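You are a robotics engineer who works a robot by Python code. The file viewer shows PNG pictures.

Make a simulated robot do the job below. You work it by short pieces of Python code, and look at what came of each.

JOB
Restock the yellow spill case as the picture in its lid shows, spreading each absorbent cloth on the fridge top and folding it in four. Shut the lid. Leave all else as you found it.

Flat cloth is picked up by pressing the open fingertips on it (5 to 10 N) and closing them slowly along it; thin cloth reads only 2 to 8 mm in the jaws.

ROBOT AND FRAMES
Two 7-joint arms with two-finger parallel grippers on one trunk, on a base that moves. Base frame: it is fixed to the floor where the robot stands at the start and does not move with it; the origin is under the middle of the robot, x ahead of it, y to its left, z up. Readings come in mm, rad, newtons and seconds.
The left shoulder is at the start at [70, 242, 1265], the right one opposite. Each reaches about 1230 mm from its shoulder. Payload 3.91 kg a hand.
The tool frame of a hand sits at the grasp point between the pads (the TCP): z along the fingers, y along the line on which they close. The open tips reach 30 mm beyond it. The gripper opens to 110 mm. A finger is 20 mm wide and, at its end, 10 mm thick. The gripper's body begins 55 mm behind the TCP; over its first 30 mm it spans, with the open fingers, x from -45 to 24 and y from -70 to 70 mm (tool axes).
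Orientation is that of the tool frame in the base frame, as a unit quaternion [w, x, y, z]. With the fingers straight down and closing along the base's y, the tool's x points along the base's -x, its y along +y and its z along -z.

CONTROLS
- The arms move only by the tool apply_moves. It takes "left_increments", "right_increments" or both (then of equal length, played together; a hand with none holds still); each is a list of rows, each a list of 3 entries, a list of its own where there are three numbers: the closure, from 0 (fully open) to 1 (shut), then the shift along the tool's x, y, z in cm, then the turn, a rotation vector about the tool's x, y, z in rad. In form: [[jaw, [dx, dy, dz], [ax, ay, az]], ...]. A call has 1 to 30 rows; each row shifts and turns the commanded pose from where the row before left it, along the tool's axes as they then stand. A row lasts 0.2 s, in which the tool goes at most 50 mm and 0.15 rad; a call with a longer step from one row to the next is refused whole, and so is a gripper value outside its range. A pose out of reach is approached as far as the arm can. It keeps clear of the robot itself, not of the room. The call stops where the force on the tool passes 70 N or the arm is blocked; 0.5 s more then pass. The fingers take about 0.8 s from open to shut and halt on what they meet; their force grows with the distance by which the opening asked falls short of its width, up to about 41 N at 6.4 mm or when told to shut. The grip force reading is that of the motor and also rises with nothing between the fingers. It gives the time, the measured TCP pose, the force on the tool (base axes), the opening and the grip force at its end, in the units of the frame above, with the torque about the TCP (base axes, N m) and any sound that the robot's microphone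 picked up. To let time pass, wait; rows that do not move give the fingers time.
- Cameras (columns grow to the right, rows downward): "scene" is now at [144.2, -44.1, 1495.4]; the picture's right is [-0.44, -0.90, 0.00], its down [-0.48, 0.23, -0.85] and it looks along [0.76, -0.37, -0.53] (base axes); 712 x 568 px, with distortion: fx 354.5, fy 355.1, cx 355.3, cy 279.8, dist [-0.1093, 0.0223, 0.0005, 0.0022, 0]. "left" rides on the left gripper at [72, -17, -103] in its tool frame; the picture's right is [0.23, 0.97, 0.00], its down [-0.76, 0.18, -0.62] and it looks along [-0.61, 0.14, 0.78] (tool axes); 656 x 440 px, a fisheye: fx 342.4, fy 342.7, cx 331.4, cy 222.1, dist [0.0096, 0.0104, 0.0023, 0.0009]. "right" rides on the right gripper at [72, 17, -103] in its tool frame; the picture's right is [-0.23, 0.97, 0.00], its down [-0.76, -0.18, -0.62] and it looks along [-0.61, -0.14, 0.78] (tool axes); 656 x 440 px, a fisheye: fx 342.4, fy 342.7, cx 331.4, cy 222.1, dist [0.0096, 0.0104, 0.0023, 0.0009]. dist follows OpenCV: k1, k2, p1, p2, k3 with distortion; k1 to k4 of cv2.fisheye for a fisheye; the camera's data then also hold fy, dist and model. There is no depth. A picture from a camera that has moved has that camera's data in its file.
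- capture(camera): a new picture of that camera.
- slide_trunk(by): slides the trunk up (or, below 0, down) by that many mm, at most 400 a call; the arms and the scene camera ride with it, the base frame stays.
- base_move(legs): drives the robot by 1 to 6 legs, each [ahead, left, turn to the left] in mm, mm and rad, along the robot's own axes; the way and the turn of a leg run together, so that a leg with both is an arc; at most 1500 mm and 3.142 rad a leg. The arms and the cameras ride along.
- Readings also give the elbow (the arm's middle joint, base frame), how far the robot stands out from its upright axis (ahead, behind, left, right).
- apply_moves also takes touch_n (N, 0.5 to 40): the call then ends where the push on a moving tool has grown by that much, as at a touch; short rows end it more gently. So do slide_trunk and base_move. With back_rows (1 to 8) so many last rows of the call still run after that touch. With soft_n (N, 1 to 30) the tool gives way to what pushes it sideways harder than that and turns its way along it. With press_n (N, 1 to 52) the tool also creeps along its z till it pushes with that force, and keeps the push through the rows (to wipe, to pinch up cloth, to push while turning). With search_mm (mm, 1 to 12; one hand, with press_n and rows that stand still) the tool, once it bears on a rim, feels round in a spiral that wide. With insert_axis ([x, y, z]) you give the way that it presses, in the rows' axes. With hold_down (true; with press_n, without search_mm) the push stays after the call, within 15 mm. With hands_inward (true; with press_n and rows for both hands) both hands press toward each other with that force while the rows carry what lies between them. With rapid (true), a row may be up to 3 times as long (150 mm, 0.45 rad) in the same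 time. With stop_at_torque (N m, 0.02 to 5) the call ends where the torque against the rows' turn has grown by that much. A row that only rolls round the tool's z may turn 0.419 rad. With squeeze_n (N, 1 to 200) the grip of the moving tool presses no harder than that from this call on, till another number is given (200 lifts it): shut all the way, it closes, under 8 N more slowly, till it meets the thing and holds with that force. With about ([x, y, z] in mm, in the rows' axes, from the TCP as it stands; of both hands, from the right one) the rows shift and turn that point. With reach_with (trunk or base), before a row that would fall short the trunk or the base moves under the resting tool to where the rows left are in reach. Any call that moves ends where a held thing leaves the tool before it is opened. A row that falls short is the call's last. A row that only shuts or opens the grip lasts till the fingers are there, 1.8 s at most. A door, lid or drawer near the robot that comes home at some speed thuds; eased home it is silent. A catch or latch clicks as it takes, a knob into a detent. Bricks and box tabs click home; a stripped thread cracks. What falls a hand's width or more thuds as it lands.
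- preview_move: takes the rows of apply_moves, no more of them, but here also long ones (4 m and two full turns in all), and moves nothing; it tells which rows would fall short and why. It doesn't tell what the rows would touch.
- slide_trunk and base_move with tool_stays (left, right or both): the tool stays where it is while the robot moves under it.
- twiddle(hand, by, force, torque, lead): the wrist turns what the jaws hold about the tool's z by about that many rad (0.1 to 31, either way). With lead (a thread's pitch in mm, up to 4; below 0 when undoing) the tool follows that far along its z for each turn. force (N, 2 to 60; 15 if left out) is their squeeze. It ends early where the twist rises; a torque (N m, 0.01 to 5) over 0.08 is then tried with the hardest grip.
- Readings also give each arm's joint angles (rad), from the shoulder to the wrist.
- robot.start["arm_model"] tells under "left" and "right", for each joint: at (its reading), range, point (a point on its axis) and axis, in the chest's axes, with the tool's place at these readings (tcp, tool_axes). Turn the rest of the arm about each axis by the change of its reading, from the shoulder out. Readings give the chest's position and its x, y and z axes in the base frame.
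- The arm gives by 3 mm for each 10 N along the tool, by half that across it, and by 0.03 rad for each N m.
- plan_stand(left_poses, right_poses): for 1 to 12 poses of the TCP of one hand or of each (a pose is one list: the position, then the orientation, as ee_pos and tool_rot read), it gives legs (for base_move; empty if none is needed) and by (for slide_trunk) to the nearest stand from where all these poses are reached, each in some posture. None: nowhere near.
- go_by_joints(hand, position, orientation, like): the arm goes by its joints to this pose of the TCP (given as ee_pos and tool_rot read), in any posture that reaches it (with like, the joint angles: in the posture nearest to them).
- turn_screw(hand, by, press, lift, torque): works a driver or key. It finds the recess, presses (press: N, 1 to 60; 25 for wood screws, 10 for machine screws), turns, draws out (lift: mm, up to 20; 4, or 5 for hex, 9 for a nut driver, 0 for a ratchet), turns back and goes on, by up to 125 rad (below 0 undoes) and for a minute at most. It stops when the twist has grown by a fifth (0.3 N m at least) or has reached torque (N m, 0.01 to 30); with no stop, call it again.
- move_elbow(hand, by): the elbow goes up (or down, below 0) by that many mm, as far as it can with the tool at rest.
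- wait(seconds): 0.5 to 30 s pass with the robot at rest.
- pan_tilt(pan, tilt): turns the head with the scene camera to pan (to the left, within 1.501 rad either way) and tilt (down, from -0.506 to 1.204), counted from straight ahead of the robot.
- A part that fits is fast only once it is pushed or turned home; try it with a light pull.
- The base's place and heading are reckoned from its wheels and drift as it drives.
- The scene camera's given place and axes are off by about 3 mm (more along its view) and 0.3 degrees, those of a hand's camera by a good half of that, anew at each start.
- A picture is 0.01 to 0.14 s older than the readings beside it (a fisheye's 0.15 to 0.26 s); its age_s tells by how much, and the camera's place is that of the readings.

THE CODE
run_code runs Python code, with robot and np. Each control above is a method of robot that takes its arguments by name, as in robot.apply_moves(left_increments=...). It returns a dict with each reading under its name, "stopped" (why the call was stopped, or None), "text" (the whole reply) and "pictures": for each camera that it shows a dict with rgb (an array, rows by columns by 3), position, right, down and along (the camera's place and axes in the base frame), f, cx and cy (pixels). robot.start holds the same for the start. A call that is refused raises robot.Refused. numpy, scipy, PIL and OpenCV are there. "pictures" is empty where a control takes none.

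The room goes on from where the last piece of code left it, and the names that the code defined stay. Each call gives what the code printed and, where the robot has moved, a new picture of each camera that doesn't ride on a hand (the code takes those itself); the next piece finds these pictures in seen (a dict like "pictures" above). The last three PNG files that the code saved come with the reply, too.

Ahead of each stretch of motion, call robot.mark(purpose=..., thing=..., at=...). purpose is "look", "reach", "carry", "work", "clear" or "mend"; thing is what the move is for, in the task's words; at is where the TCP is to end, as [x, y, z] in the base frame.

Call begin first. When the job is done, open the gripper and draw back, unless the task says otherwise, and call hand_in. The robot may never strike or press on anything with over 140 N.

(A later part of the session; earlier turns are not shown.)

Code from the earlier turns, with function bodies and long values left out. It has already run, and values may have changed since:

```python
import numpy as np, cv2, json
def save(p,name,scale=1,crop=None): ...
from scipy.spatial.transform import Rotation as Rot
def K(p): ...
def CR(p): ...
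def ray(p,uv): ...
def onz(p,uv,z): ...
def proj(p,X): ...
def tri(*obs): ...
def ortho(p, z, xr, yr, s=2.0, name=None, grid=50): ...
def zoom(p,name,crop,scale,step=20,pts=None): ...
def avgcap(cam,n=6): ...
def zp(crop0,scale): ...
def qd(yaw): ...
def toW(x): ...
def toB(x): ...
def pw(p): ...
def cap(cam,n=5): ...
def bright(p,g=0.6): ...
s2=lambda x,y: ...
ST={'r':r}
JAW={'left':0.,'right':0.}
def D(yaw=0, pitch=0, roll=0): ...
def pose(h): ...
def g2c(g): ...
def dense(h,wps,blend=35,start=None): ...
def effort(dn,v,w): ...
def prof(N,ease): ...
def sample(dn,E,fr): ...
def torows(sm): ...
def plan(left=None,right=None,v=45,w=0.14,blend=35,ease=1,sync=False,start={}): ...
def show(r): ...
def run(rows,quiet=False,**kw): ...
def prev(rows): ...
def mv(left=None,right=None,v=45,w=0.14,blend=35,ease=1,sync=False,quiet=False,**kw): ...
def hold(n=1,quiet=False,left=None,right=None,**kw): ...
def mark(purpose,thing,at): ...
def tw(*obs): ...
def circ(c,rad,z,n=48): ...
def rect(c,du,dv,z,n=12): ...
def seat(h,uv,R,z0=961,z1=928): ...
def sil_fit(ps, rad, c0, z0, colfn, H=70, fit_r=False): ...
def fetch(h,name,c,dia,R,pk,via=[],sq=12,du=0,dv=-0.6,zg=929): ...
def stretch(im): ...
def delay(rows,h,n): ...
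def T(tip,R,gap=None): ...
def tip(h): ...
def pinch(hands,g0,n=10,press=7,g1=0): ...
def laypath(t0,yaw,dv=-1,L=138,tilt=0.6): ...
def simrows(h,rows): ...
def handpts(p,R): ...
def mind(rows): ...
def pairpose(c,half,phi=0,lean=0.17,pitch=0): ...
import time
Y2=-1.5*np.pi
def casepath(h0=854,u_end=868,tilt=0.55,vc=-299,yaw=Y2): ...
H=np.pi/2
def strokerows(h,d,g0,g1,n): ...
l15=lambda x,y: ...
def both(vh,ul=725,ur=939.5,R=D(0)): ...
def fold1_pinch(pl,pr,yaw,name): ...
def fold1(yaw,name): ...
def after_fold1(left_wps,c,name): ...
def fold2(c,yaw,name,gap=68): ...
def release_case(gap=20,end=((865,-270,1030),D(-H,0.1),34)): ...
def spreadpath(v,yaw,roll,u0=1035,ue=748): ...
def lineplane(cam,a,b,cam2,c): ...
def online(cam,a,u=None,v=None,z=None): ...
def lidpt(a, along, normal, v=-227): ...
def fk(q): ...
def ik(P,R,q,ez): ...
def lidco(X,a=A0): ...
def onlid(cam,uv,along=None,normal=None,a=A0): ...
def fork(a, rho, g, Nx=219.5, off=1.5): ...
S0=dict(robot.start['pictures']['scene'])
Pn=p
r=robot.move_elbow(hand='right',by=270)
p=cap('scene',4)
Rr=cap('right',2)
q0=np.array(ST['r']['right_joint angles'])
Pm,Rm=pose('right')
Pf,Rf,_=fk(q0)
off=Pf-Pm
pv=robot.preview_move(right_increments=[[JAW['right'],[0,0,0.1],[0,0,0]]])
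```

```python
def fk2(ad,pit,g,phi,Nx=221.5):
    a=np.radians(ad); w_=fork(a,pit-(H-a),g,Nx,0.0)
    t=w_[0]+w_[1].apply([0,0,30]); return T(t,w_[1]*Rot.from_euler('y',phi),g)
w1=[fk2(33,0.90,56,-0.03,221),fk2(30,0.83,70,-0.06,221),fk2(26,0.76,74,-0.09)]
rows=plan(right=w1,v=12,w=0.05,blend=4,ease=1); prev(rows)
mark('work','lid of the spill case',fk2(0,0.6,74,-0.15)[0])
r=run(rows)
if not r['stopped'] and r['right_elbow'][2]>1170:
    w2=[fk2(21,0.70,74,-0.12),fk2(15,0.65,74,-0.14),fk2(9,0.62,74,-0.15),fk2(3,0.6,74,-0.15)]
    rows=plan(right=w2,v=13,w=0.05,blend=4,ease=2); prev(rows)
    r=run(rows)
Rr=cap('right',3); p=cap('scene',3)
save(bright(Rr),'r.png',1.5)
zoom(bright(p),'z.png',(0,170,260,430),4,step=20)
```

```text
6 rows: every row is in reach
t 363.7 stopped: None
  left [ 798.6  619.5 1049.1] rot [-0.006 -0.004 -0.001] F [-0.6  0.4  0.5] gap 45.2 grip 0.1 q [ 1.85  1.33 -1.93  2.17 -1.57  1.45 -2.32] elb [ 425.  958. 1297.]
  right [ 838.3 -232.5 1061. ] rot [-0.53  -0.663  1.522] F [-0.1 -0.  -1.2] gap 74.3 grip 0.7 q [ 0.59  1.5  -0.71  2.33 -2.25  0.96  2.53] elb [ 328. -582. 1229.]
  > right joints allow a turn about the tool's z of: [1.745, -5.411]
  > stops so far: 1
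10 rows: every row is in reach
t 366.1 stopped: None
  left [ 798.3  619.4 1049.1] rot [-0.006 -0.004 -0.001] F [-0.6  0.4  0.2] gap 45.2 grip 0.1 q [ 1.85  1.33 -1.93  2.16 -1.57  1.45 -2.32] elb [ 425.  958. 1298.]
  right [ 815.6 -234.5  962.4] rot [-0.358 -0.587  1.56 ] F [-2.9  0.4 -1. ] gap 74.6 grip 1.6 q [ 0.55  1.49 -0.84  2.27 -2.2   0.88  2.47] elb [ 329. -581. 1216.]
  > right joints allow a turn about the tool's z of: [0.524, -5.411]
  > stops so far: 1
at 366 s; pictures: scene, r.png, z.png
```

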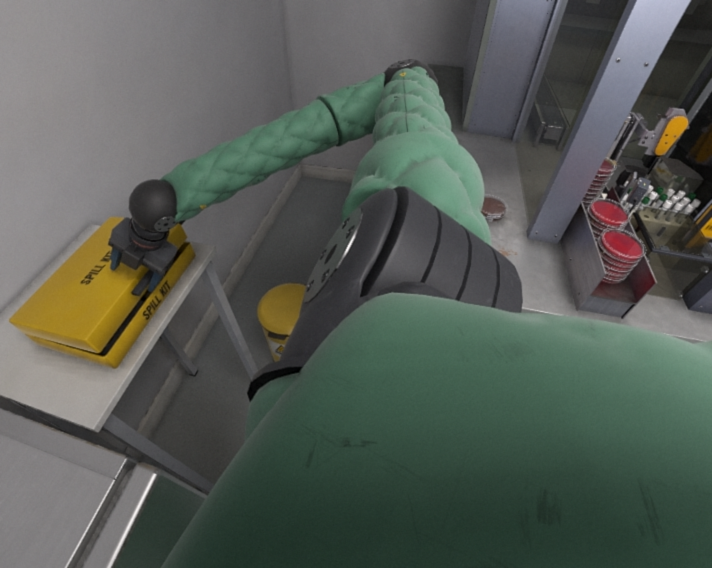

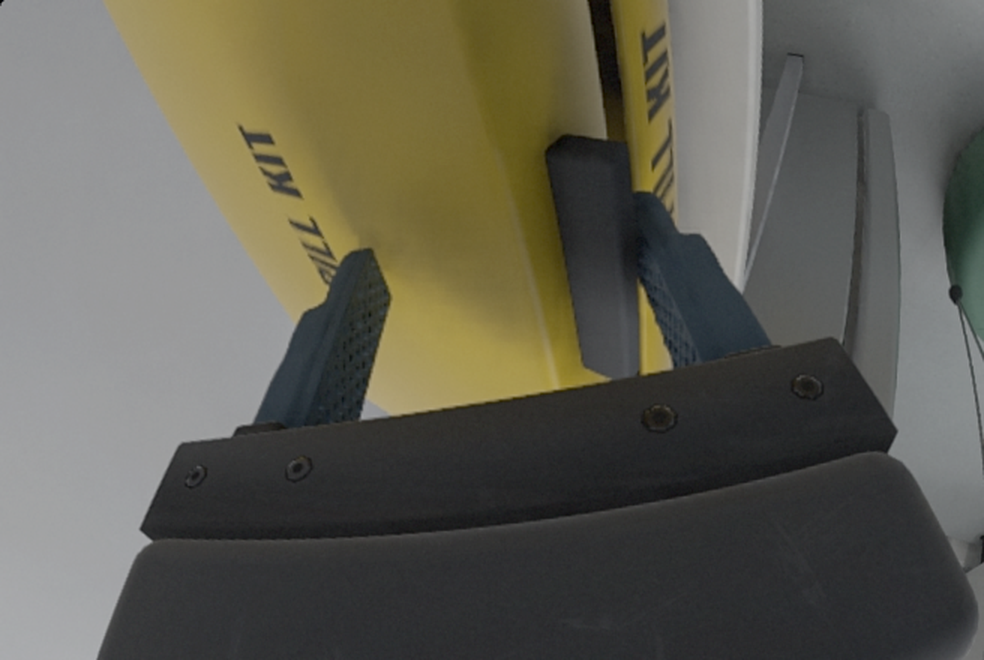

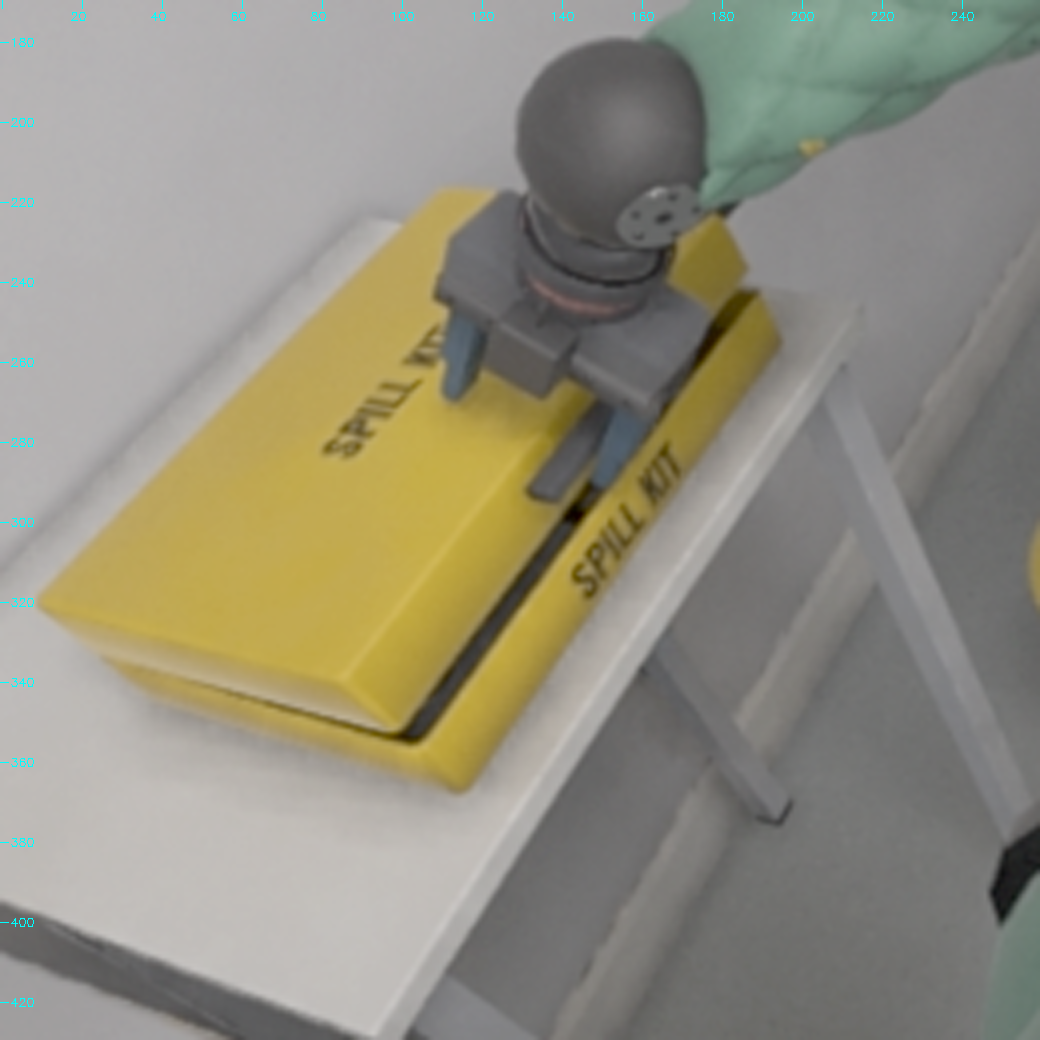

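```python
P,R=pose('right')
mark('work','lid of the spill case',P+[-2,0,-17])
r=mv(right=[(P+[-2,0,-12],R,74),(P+[-2,0,-25],R,74)],v=2.5,w=0.05,blend=2,touch_n=12)
print(r['text'][-420:])
Rr=cap('right',3); p=cap('scene',4)
save(bright(Rr),'r.png',1.5)
zoom(bright(p),'z.png',(0,170,260,430),4,step=20)
```

```text
t 369.2 stopped: stopped in row 12 (right hand): the force on the tool changed by as much as was asked; the commanded pose now lies on the row's line, as far along as the tool got
  left [ 798.5  619.5 1049.2] rot [-0.004 -0.004 -0.001] F [-0.4  0.4  0.4] gap 45.2 grip 0.1 q [ 1.85  1.33 -1.93  2.16 -1.57  1.45 -2.32] elb [ 426.  958. 1298.]
  right [ 813.  -234.6  944.3] rot [-0.376 -0.596  1.56 ] F [-4.3 -0.   0.1] gap 75.0 grip 2.7 q [ 0.51  1.48 -0.85  2.27 -2.27  0.85  2.5 ] elb [ 328. -581. 1212.]
  > right joints allow a turn about the tool's z of: [0.524, -5.411]
  > heard: click
  > stops so far: 1
  > stopped in row 12 (right hand): the force on the tool changed by as much as was asked; the commanded pose now lies on the row's line, as far along as the tool got
g: [219.2, 175.9, -0.101]
stands out: [670.0, 270.0, 850.0, 870.0]
chest position: [223.0, 175.7, 1264.8]
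chest axes: [[0.9952, -0.0974, -0.0052], [0.0974, 0.9952, 0.0003], [0.0052, -0.0008, 1.0]]
head pan, tilt: [-1.347, 0.848]
heard: click
stops so far: 1
stopped in row 12 (right hand): the force on the tool changed by as much as was asked; the commanded pose now lies on the row's line, as far along as the tool got
at 369 s; pictures: scene, r.png, z.png
```

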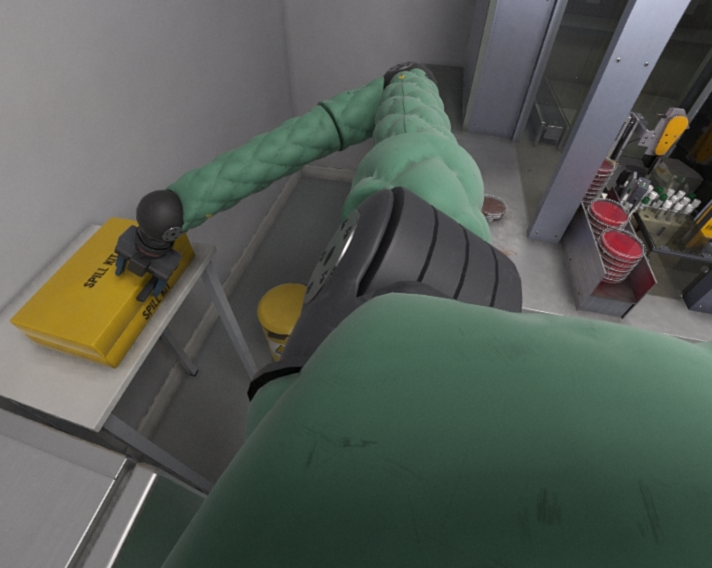

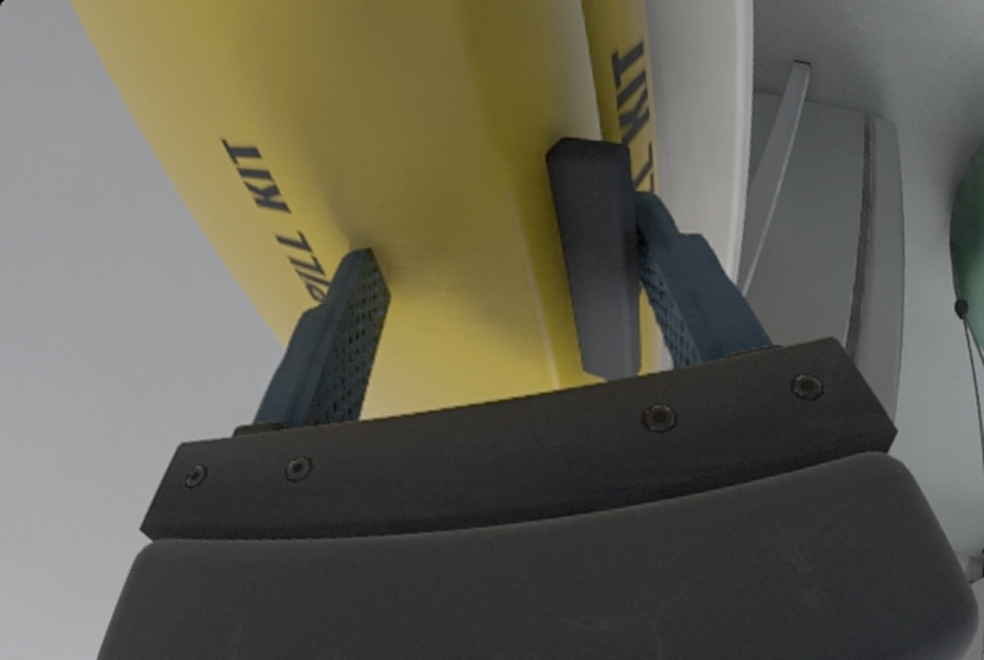

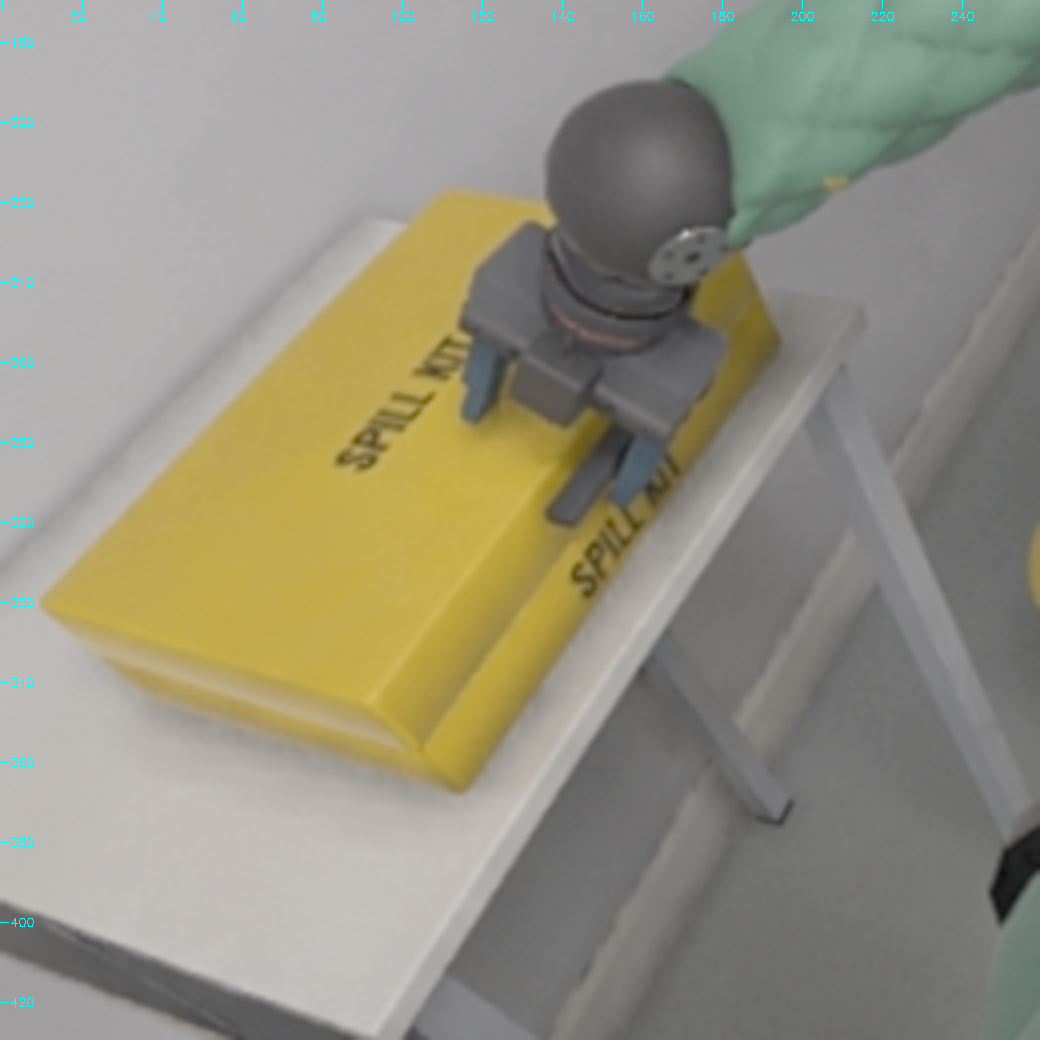

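```python
def camat(P,R):
    c=dict(Rr); 
    c['position']=P+R.apply([72,17,-103]); c['right']=R.apply([-0.23,0.97,0]); c['down']=R.apply([-0.76,-0.18,-0.62]); c['along']=R.apply([-0.61,-0.14,0.78]); return c
dish=np.array([321,-489,890.])
q0=np.array(ST['r']['right_joint angles'])
for P,yaw,pit in [((720,-330,1120),-np.pi-0.6,-0.15),((720,-330,1120),-np.pi-0.4,-0.25),((700,-360,1130),-np.pi-0.5,-0.3),((700,-360,1130),-np.pi-0.9,-0.3),((700,-360,1130),Y2,-0.3)]:
    P=np.array(P,float); R=D(yaw,pit); q=ik(P+off,R,q0,1230)
    print(P,round(yaw,2),pit,'dish px',np.round(proj(camat(P,R),dish)),'rack px',np.round(proj(camat(P,R),np.array([340,-615,900.]))),'q',q.round(2))
```

```text
[ 720. -330. 1120.] -3.74 -0.15 dish px [576. 164.] rack px [635. 111.] q [ 0.27  1.49 -0.12  2.16 -1.46  1.86  1.23]
[ 720. -330. 1120.] -3.54 -0.25 dish px [532. 177.] rack px [596. 138.] q [ 0.6   1.48 -0.46  2.13 -1.41  1.93  1.05]
[ 700. -360. 1130.] -3.64 -0.3 dish px [517. 147.] rack px [580. 100.] q [ 0.1   1.49  0.06  2.11 -1.38  2.    1.1 ]
[ 700. -360. 1130.] -4.04 -0.3 dish px [551.  74.] rack px [595.   2.] q [ 3.24  1.65 -3.08  2.11 -1.38  2.    1.5 ]
[ 700. -360. 1130.] -4.71 -0.3 dish px [534. -74.] rack px [ 514. -173.] q [ 0.1   1.49  0.06  2.11 -1.38  2.    2.17]
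at 369 s; pictures: none, as the robot has not moved
```

```python
P,R=pose('right')
Pe=np.array([715,-335,1110.]); Re=D(-np.pi-0.3,-0.05)
print(np.round(proj(camat(Pe,Re),dish)),np.round(proj(camat(Pe,Re),np.array([340,-615,900.]))),ik(Pe+off,Re,q0,1230).round(2))
b0=P+[-8,0,3]; b1=b0-R.apply([0,0,45])
wr=[(b0,R,74),(b1,R,80),(b1+[-25,-35,65],D(Y2+0.4,0.3),110),(Pe,Re,110)]
Pl,Rl=pose('left')
rows={**plan(right=wr,v=30,w=0.12,blend=12,ease=2)}
n=len(rows['right']); rows['left']=[[max(0,JAW['left']*(1-(i+1)/6)),[0,0,0],[0,0,0]] for i in range(n)]
prev(rows)
mark('clear','lid of the spill case',Pe)
r=run(rows)
time.sleep(0.4)
Rr=cap('right',5); p=cap('scene',3)
save(bright(Rr,0.7),'r.png',1.6)
zoom(bright(p),'z.png',(0,170,260,430),4,step=20)
```

```text
[539. 248.] [608. 212.] [ 2.78  1.65 -2.65  2.2  -1.52  1.76  0.91]
16 rows: every row is in reach
t 373.5 stopped: None
  left [ 797.8  620.9 1048. ] rot [-0.004 -0.    -0.001] F [-0.3  0.2  0.1] gap 110.0 grip 0.0 q [ 1.85  1.33 -1.93  2.16 -1.57  1.45 -2.33] elb [ 424.  958. 1297.]
  right [ 719.5 -334.9 1110.4] rot [9.500e-02 2.000e-03 2.842e+00] F [ 0.2 -0.1 -0.2] gap 109.2 grip 0.0 q [ 0.68  1.62 -0.62  2.19 -1.46  1.64  0.9 ] elb [ 292. -586. 1288.]
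  > left joints allow a turn about the tool's z of: [0.524, -5.236]
  > right joints allow a turn about the tool's z of: [2.094, -3.84]
  > stops so far: 1
at 374 s; pictures: scene, r.png, z.png
```

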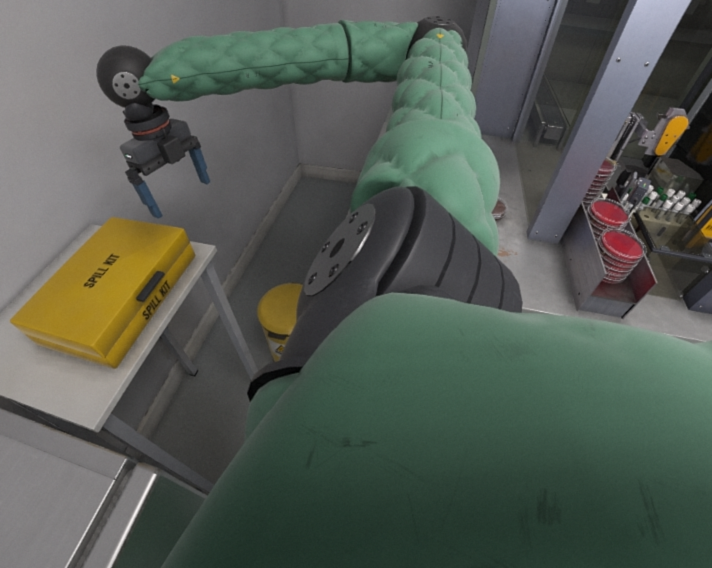

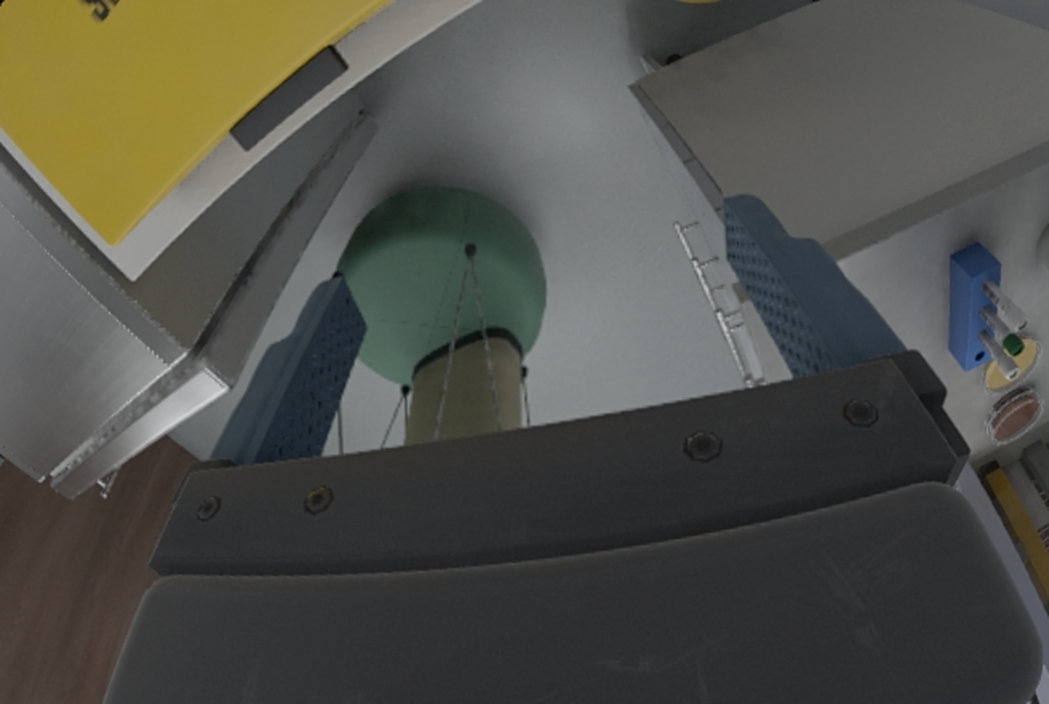

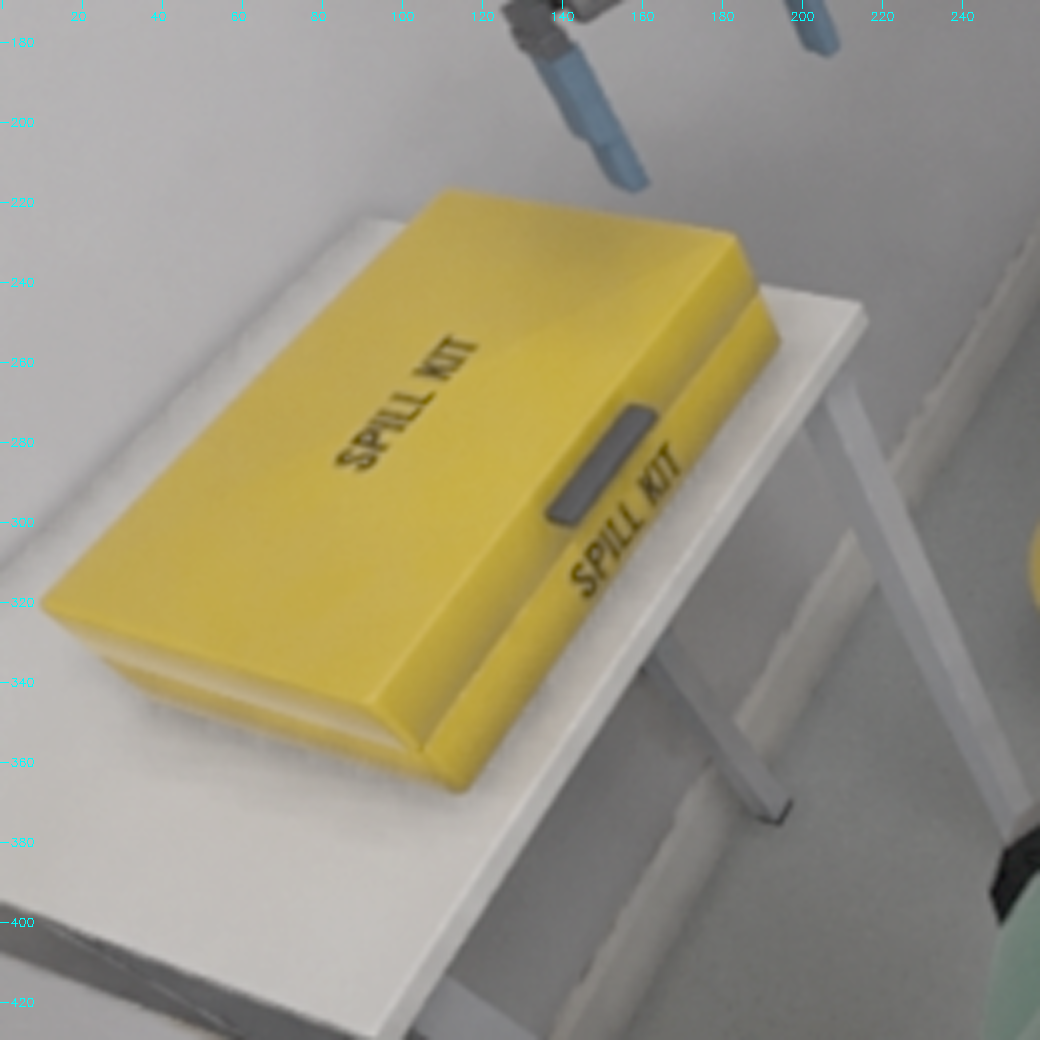

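```python
Pe=np.array([715,-340,1110.]); Re=D(-np.pi-0.72,-0.1)
print(np.round(proj(camat(Pe,Re),dish)))
rows=plan(right=[(Pe,Re,110)],v=30,w=0.12); prev(rows)
mark('look','red dish on the bench, after the elbow touched there',Pe)
r=run(rows); time.sleep(0.4)
Rr=cap('right',6)
save(bright(Rr,0.7),'r.png',1.6)
a=ortho(bright(Rr,0.7),885,(180,480),(-700,-370),2.5,'or.png',50)
b=ortho(bright(S0,0.7),885,(180,480),(-700,-370),2.5,'os.png',50)
```

```text
[600. 156.]
5 rows: every row is in reach
t 374.9 stopped: None
  left [ 798.   620.7 1048. ] rot [-0.004 -0.    -0.001] F [-0.1  0.1  0.3] gap 110.0 grip 0.0 q [ 1.85  1.33 -1.93  2.16 -1.57  1.45 -2.33] elb [ 425.  958. 1297.]
  right [ 714.7 -341.1 1110.4] rot [0.122 0.045 2.418] F [ 0.2 -0.2  0. ] gap 109.2 grip 0.1 q [ 0.67  1.62 -0.61  2.18 -1.45  1.67  1.31] elb [ 291. -586. 1289.]
  > right joints allow a turn about the tool's z of: [1.571, -4.189]
  > stops so far: 1
at 375 s; pictures: scene, r.png, or.png, os.png
```

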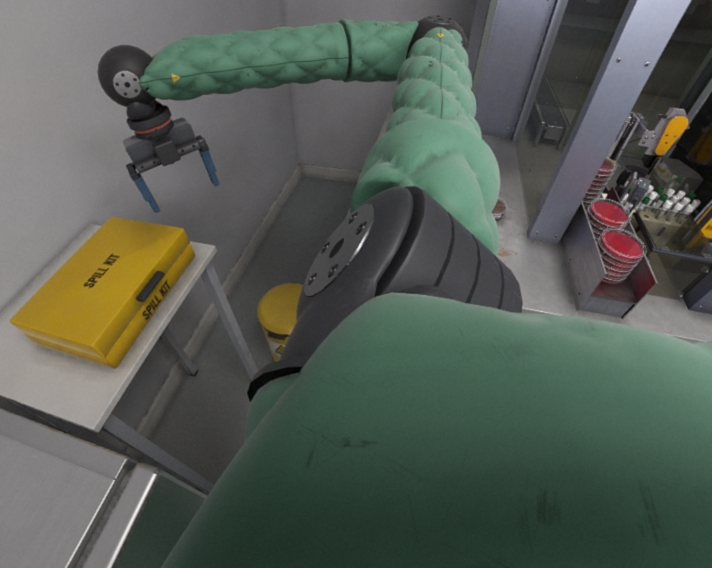

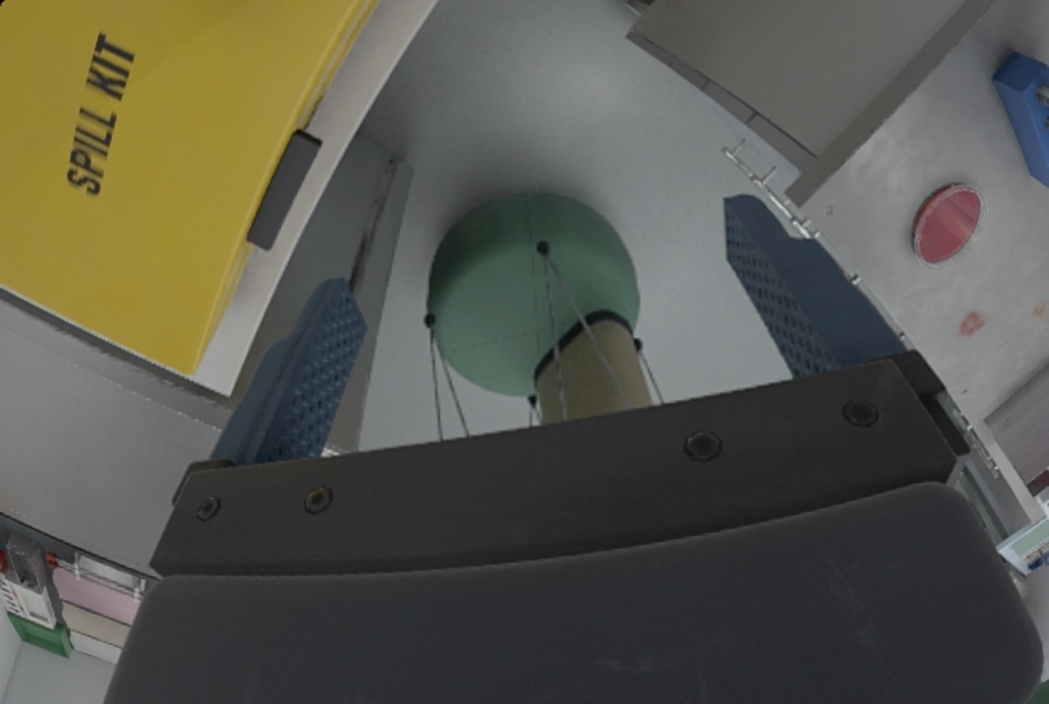

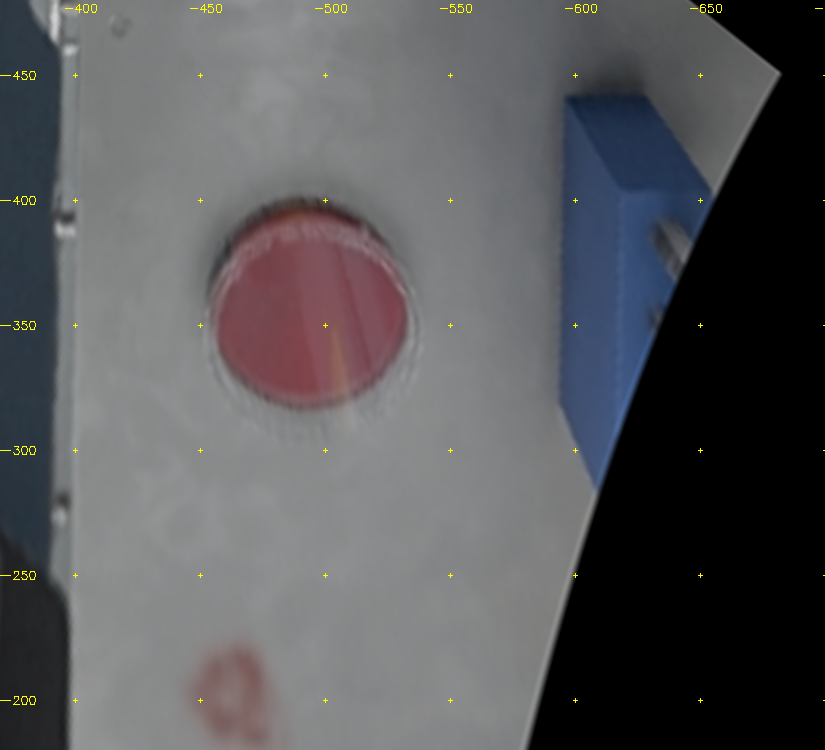

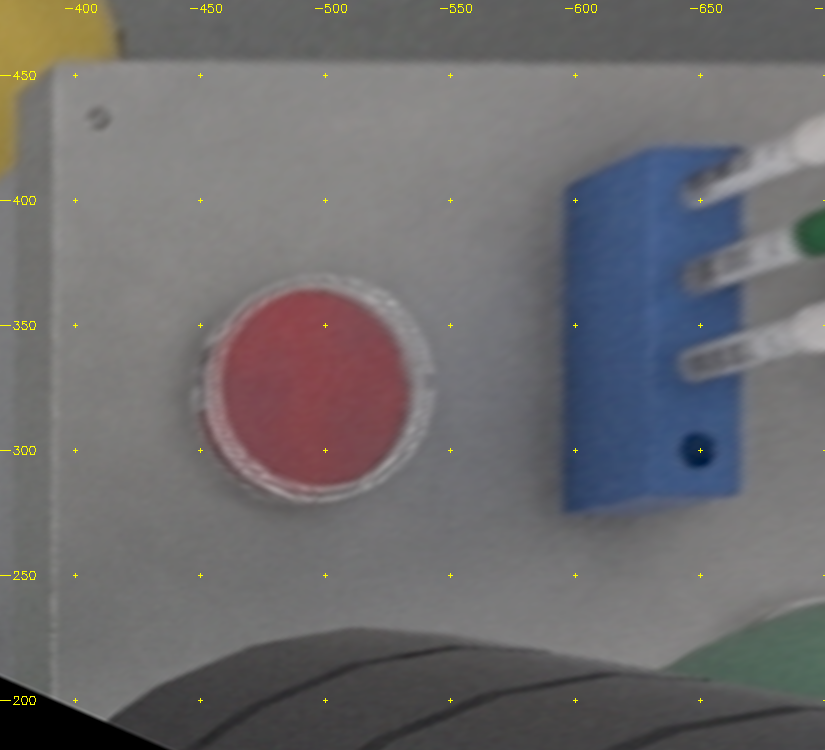

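```python
m=tri((S0,(489,437.5)),(Rr,(829/1.6,211/1.6))); print('bench mark',m)
zb=m[0][2]
print('dish start',online(S0,(564,470.5),z=zb+10),'now',online(Rr,(947/1.6,224/1.6),z=zb+10))
ortho(bright(Rr,0.7),zb,(180,480),(-700,-370),2.0,'or.png',50)
ortho(bright(S0,0.7),zb,(180,480),(-700,-370),2.0,'os.png',50)
p=cap('scene',4)
print('case front corners',online(p,(115,367.5),z=851),online(p,(194.5,255),z=851))
L=cap('left',3); save(bright(L,0.7),'l.png',1.2)
```

```text
bench mark (array([ 444.5, -420.8,  861.2]), [2.8, 2.8])
dish start [ 327.  -505.2  871.2] now [ 339.2 -496.9  871.2]
case front corners [810.3 -72.9 851. ] [ 809.6 -399.   851. ]
at 375 s; pictures: or.png, os.png, l.png
```

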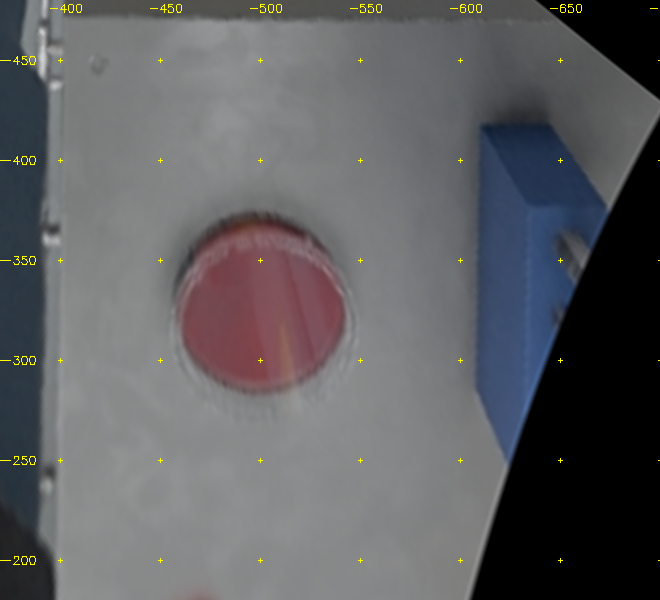

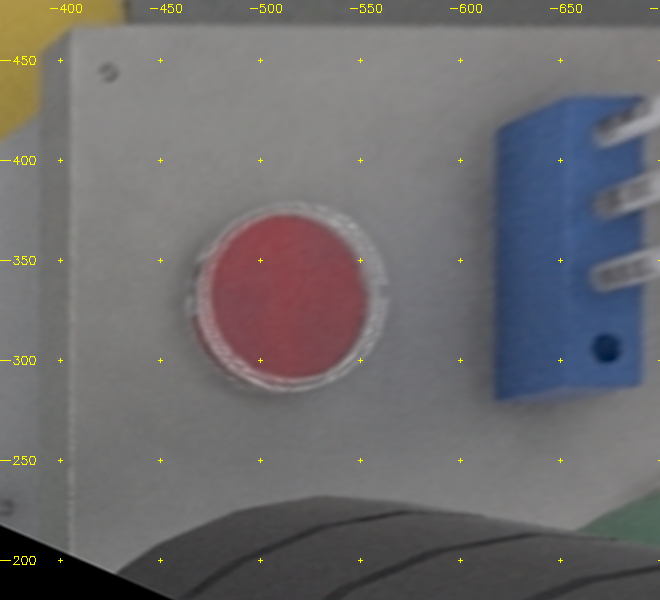

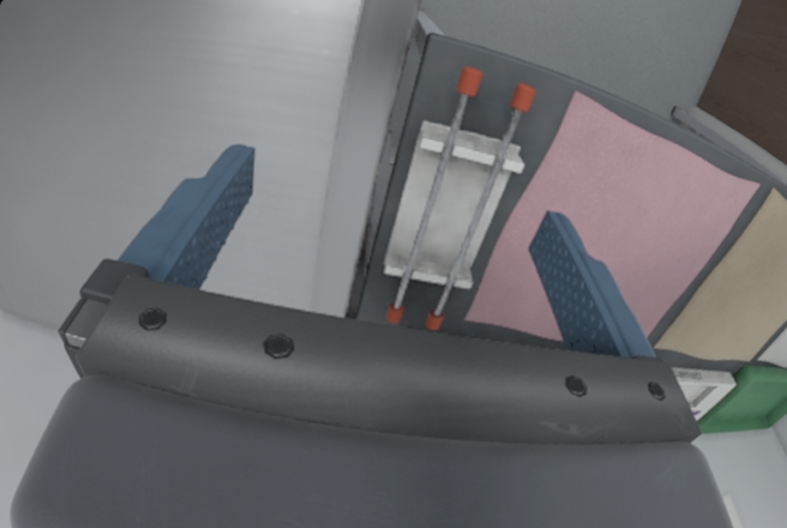

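Request:
hand_in()

```text
Handed in.
```

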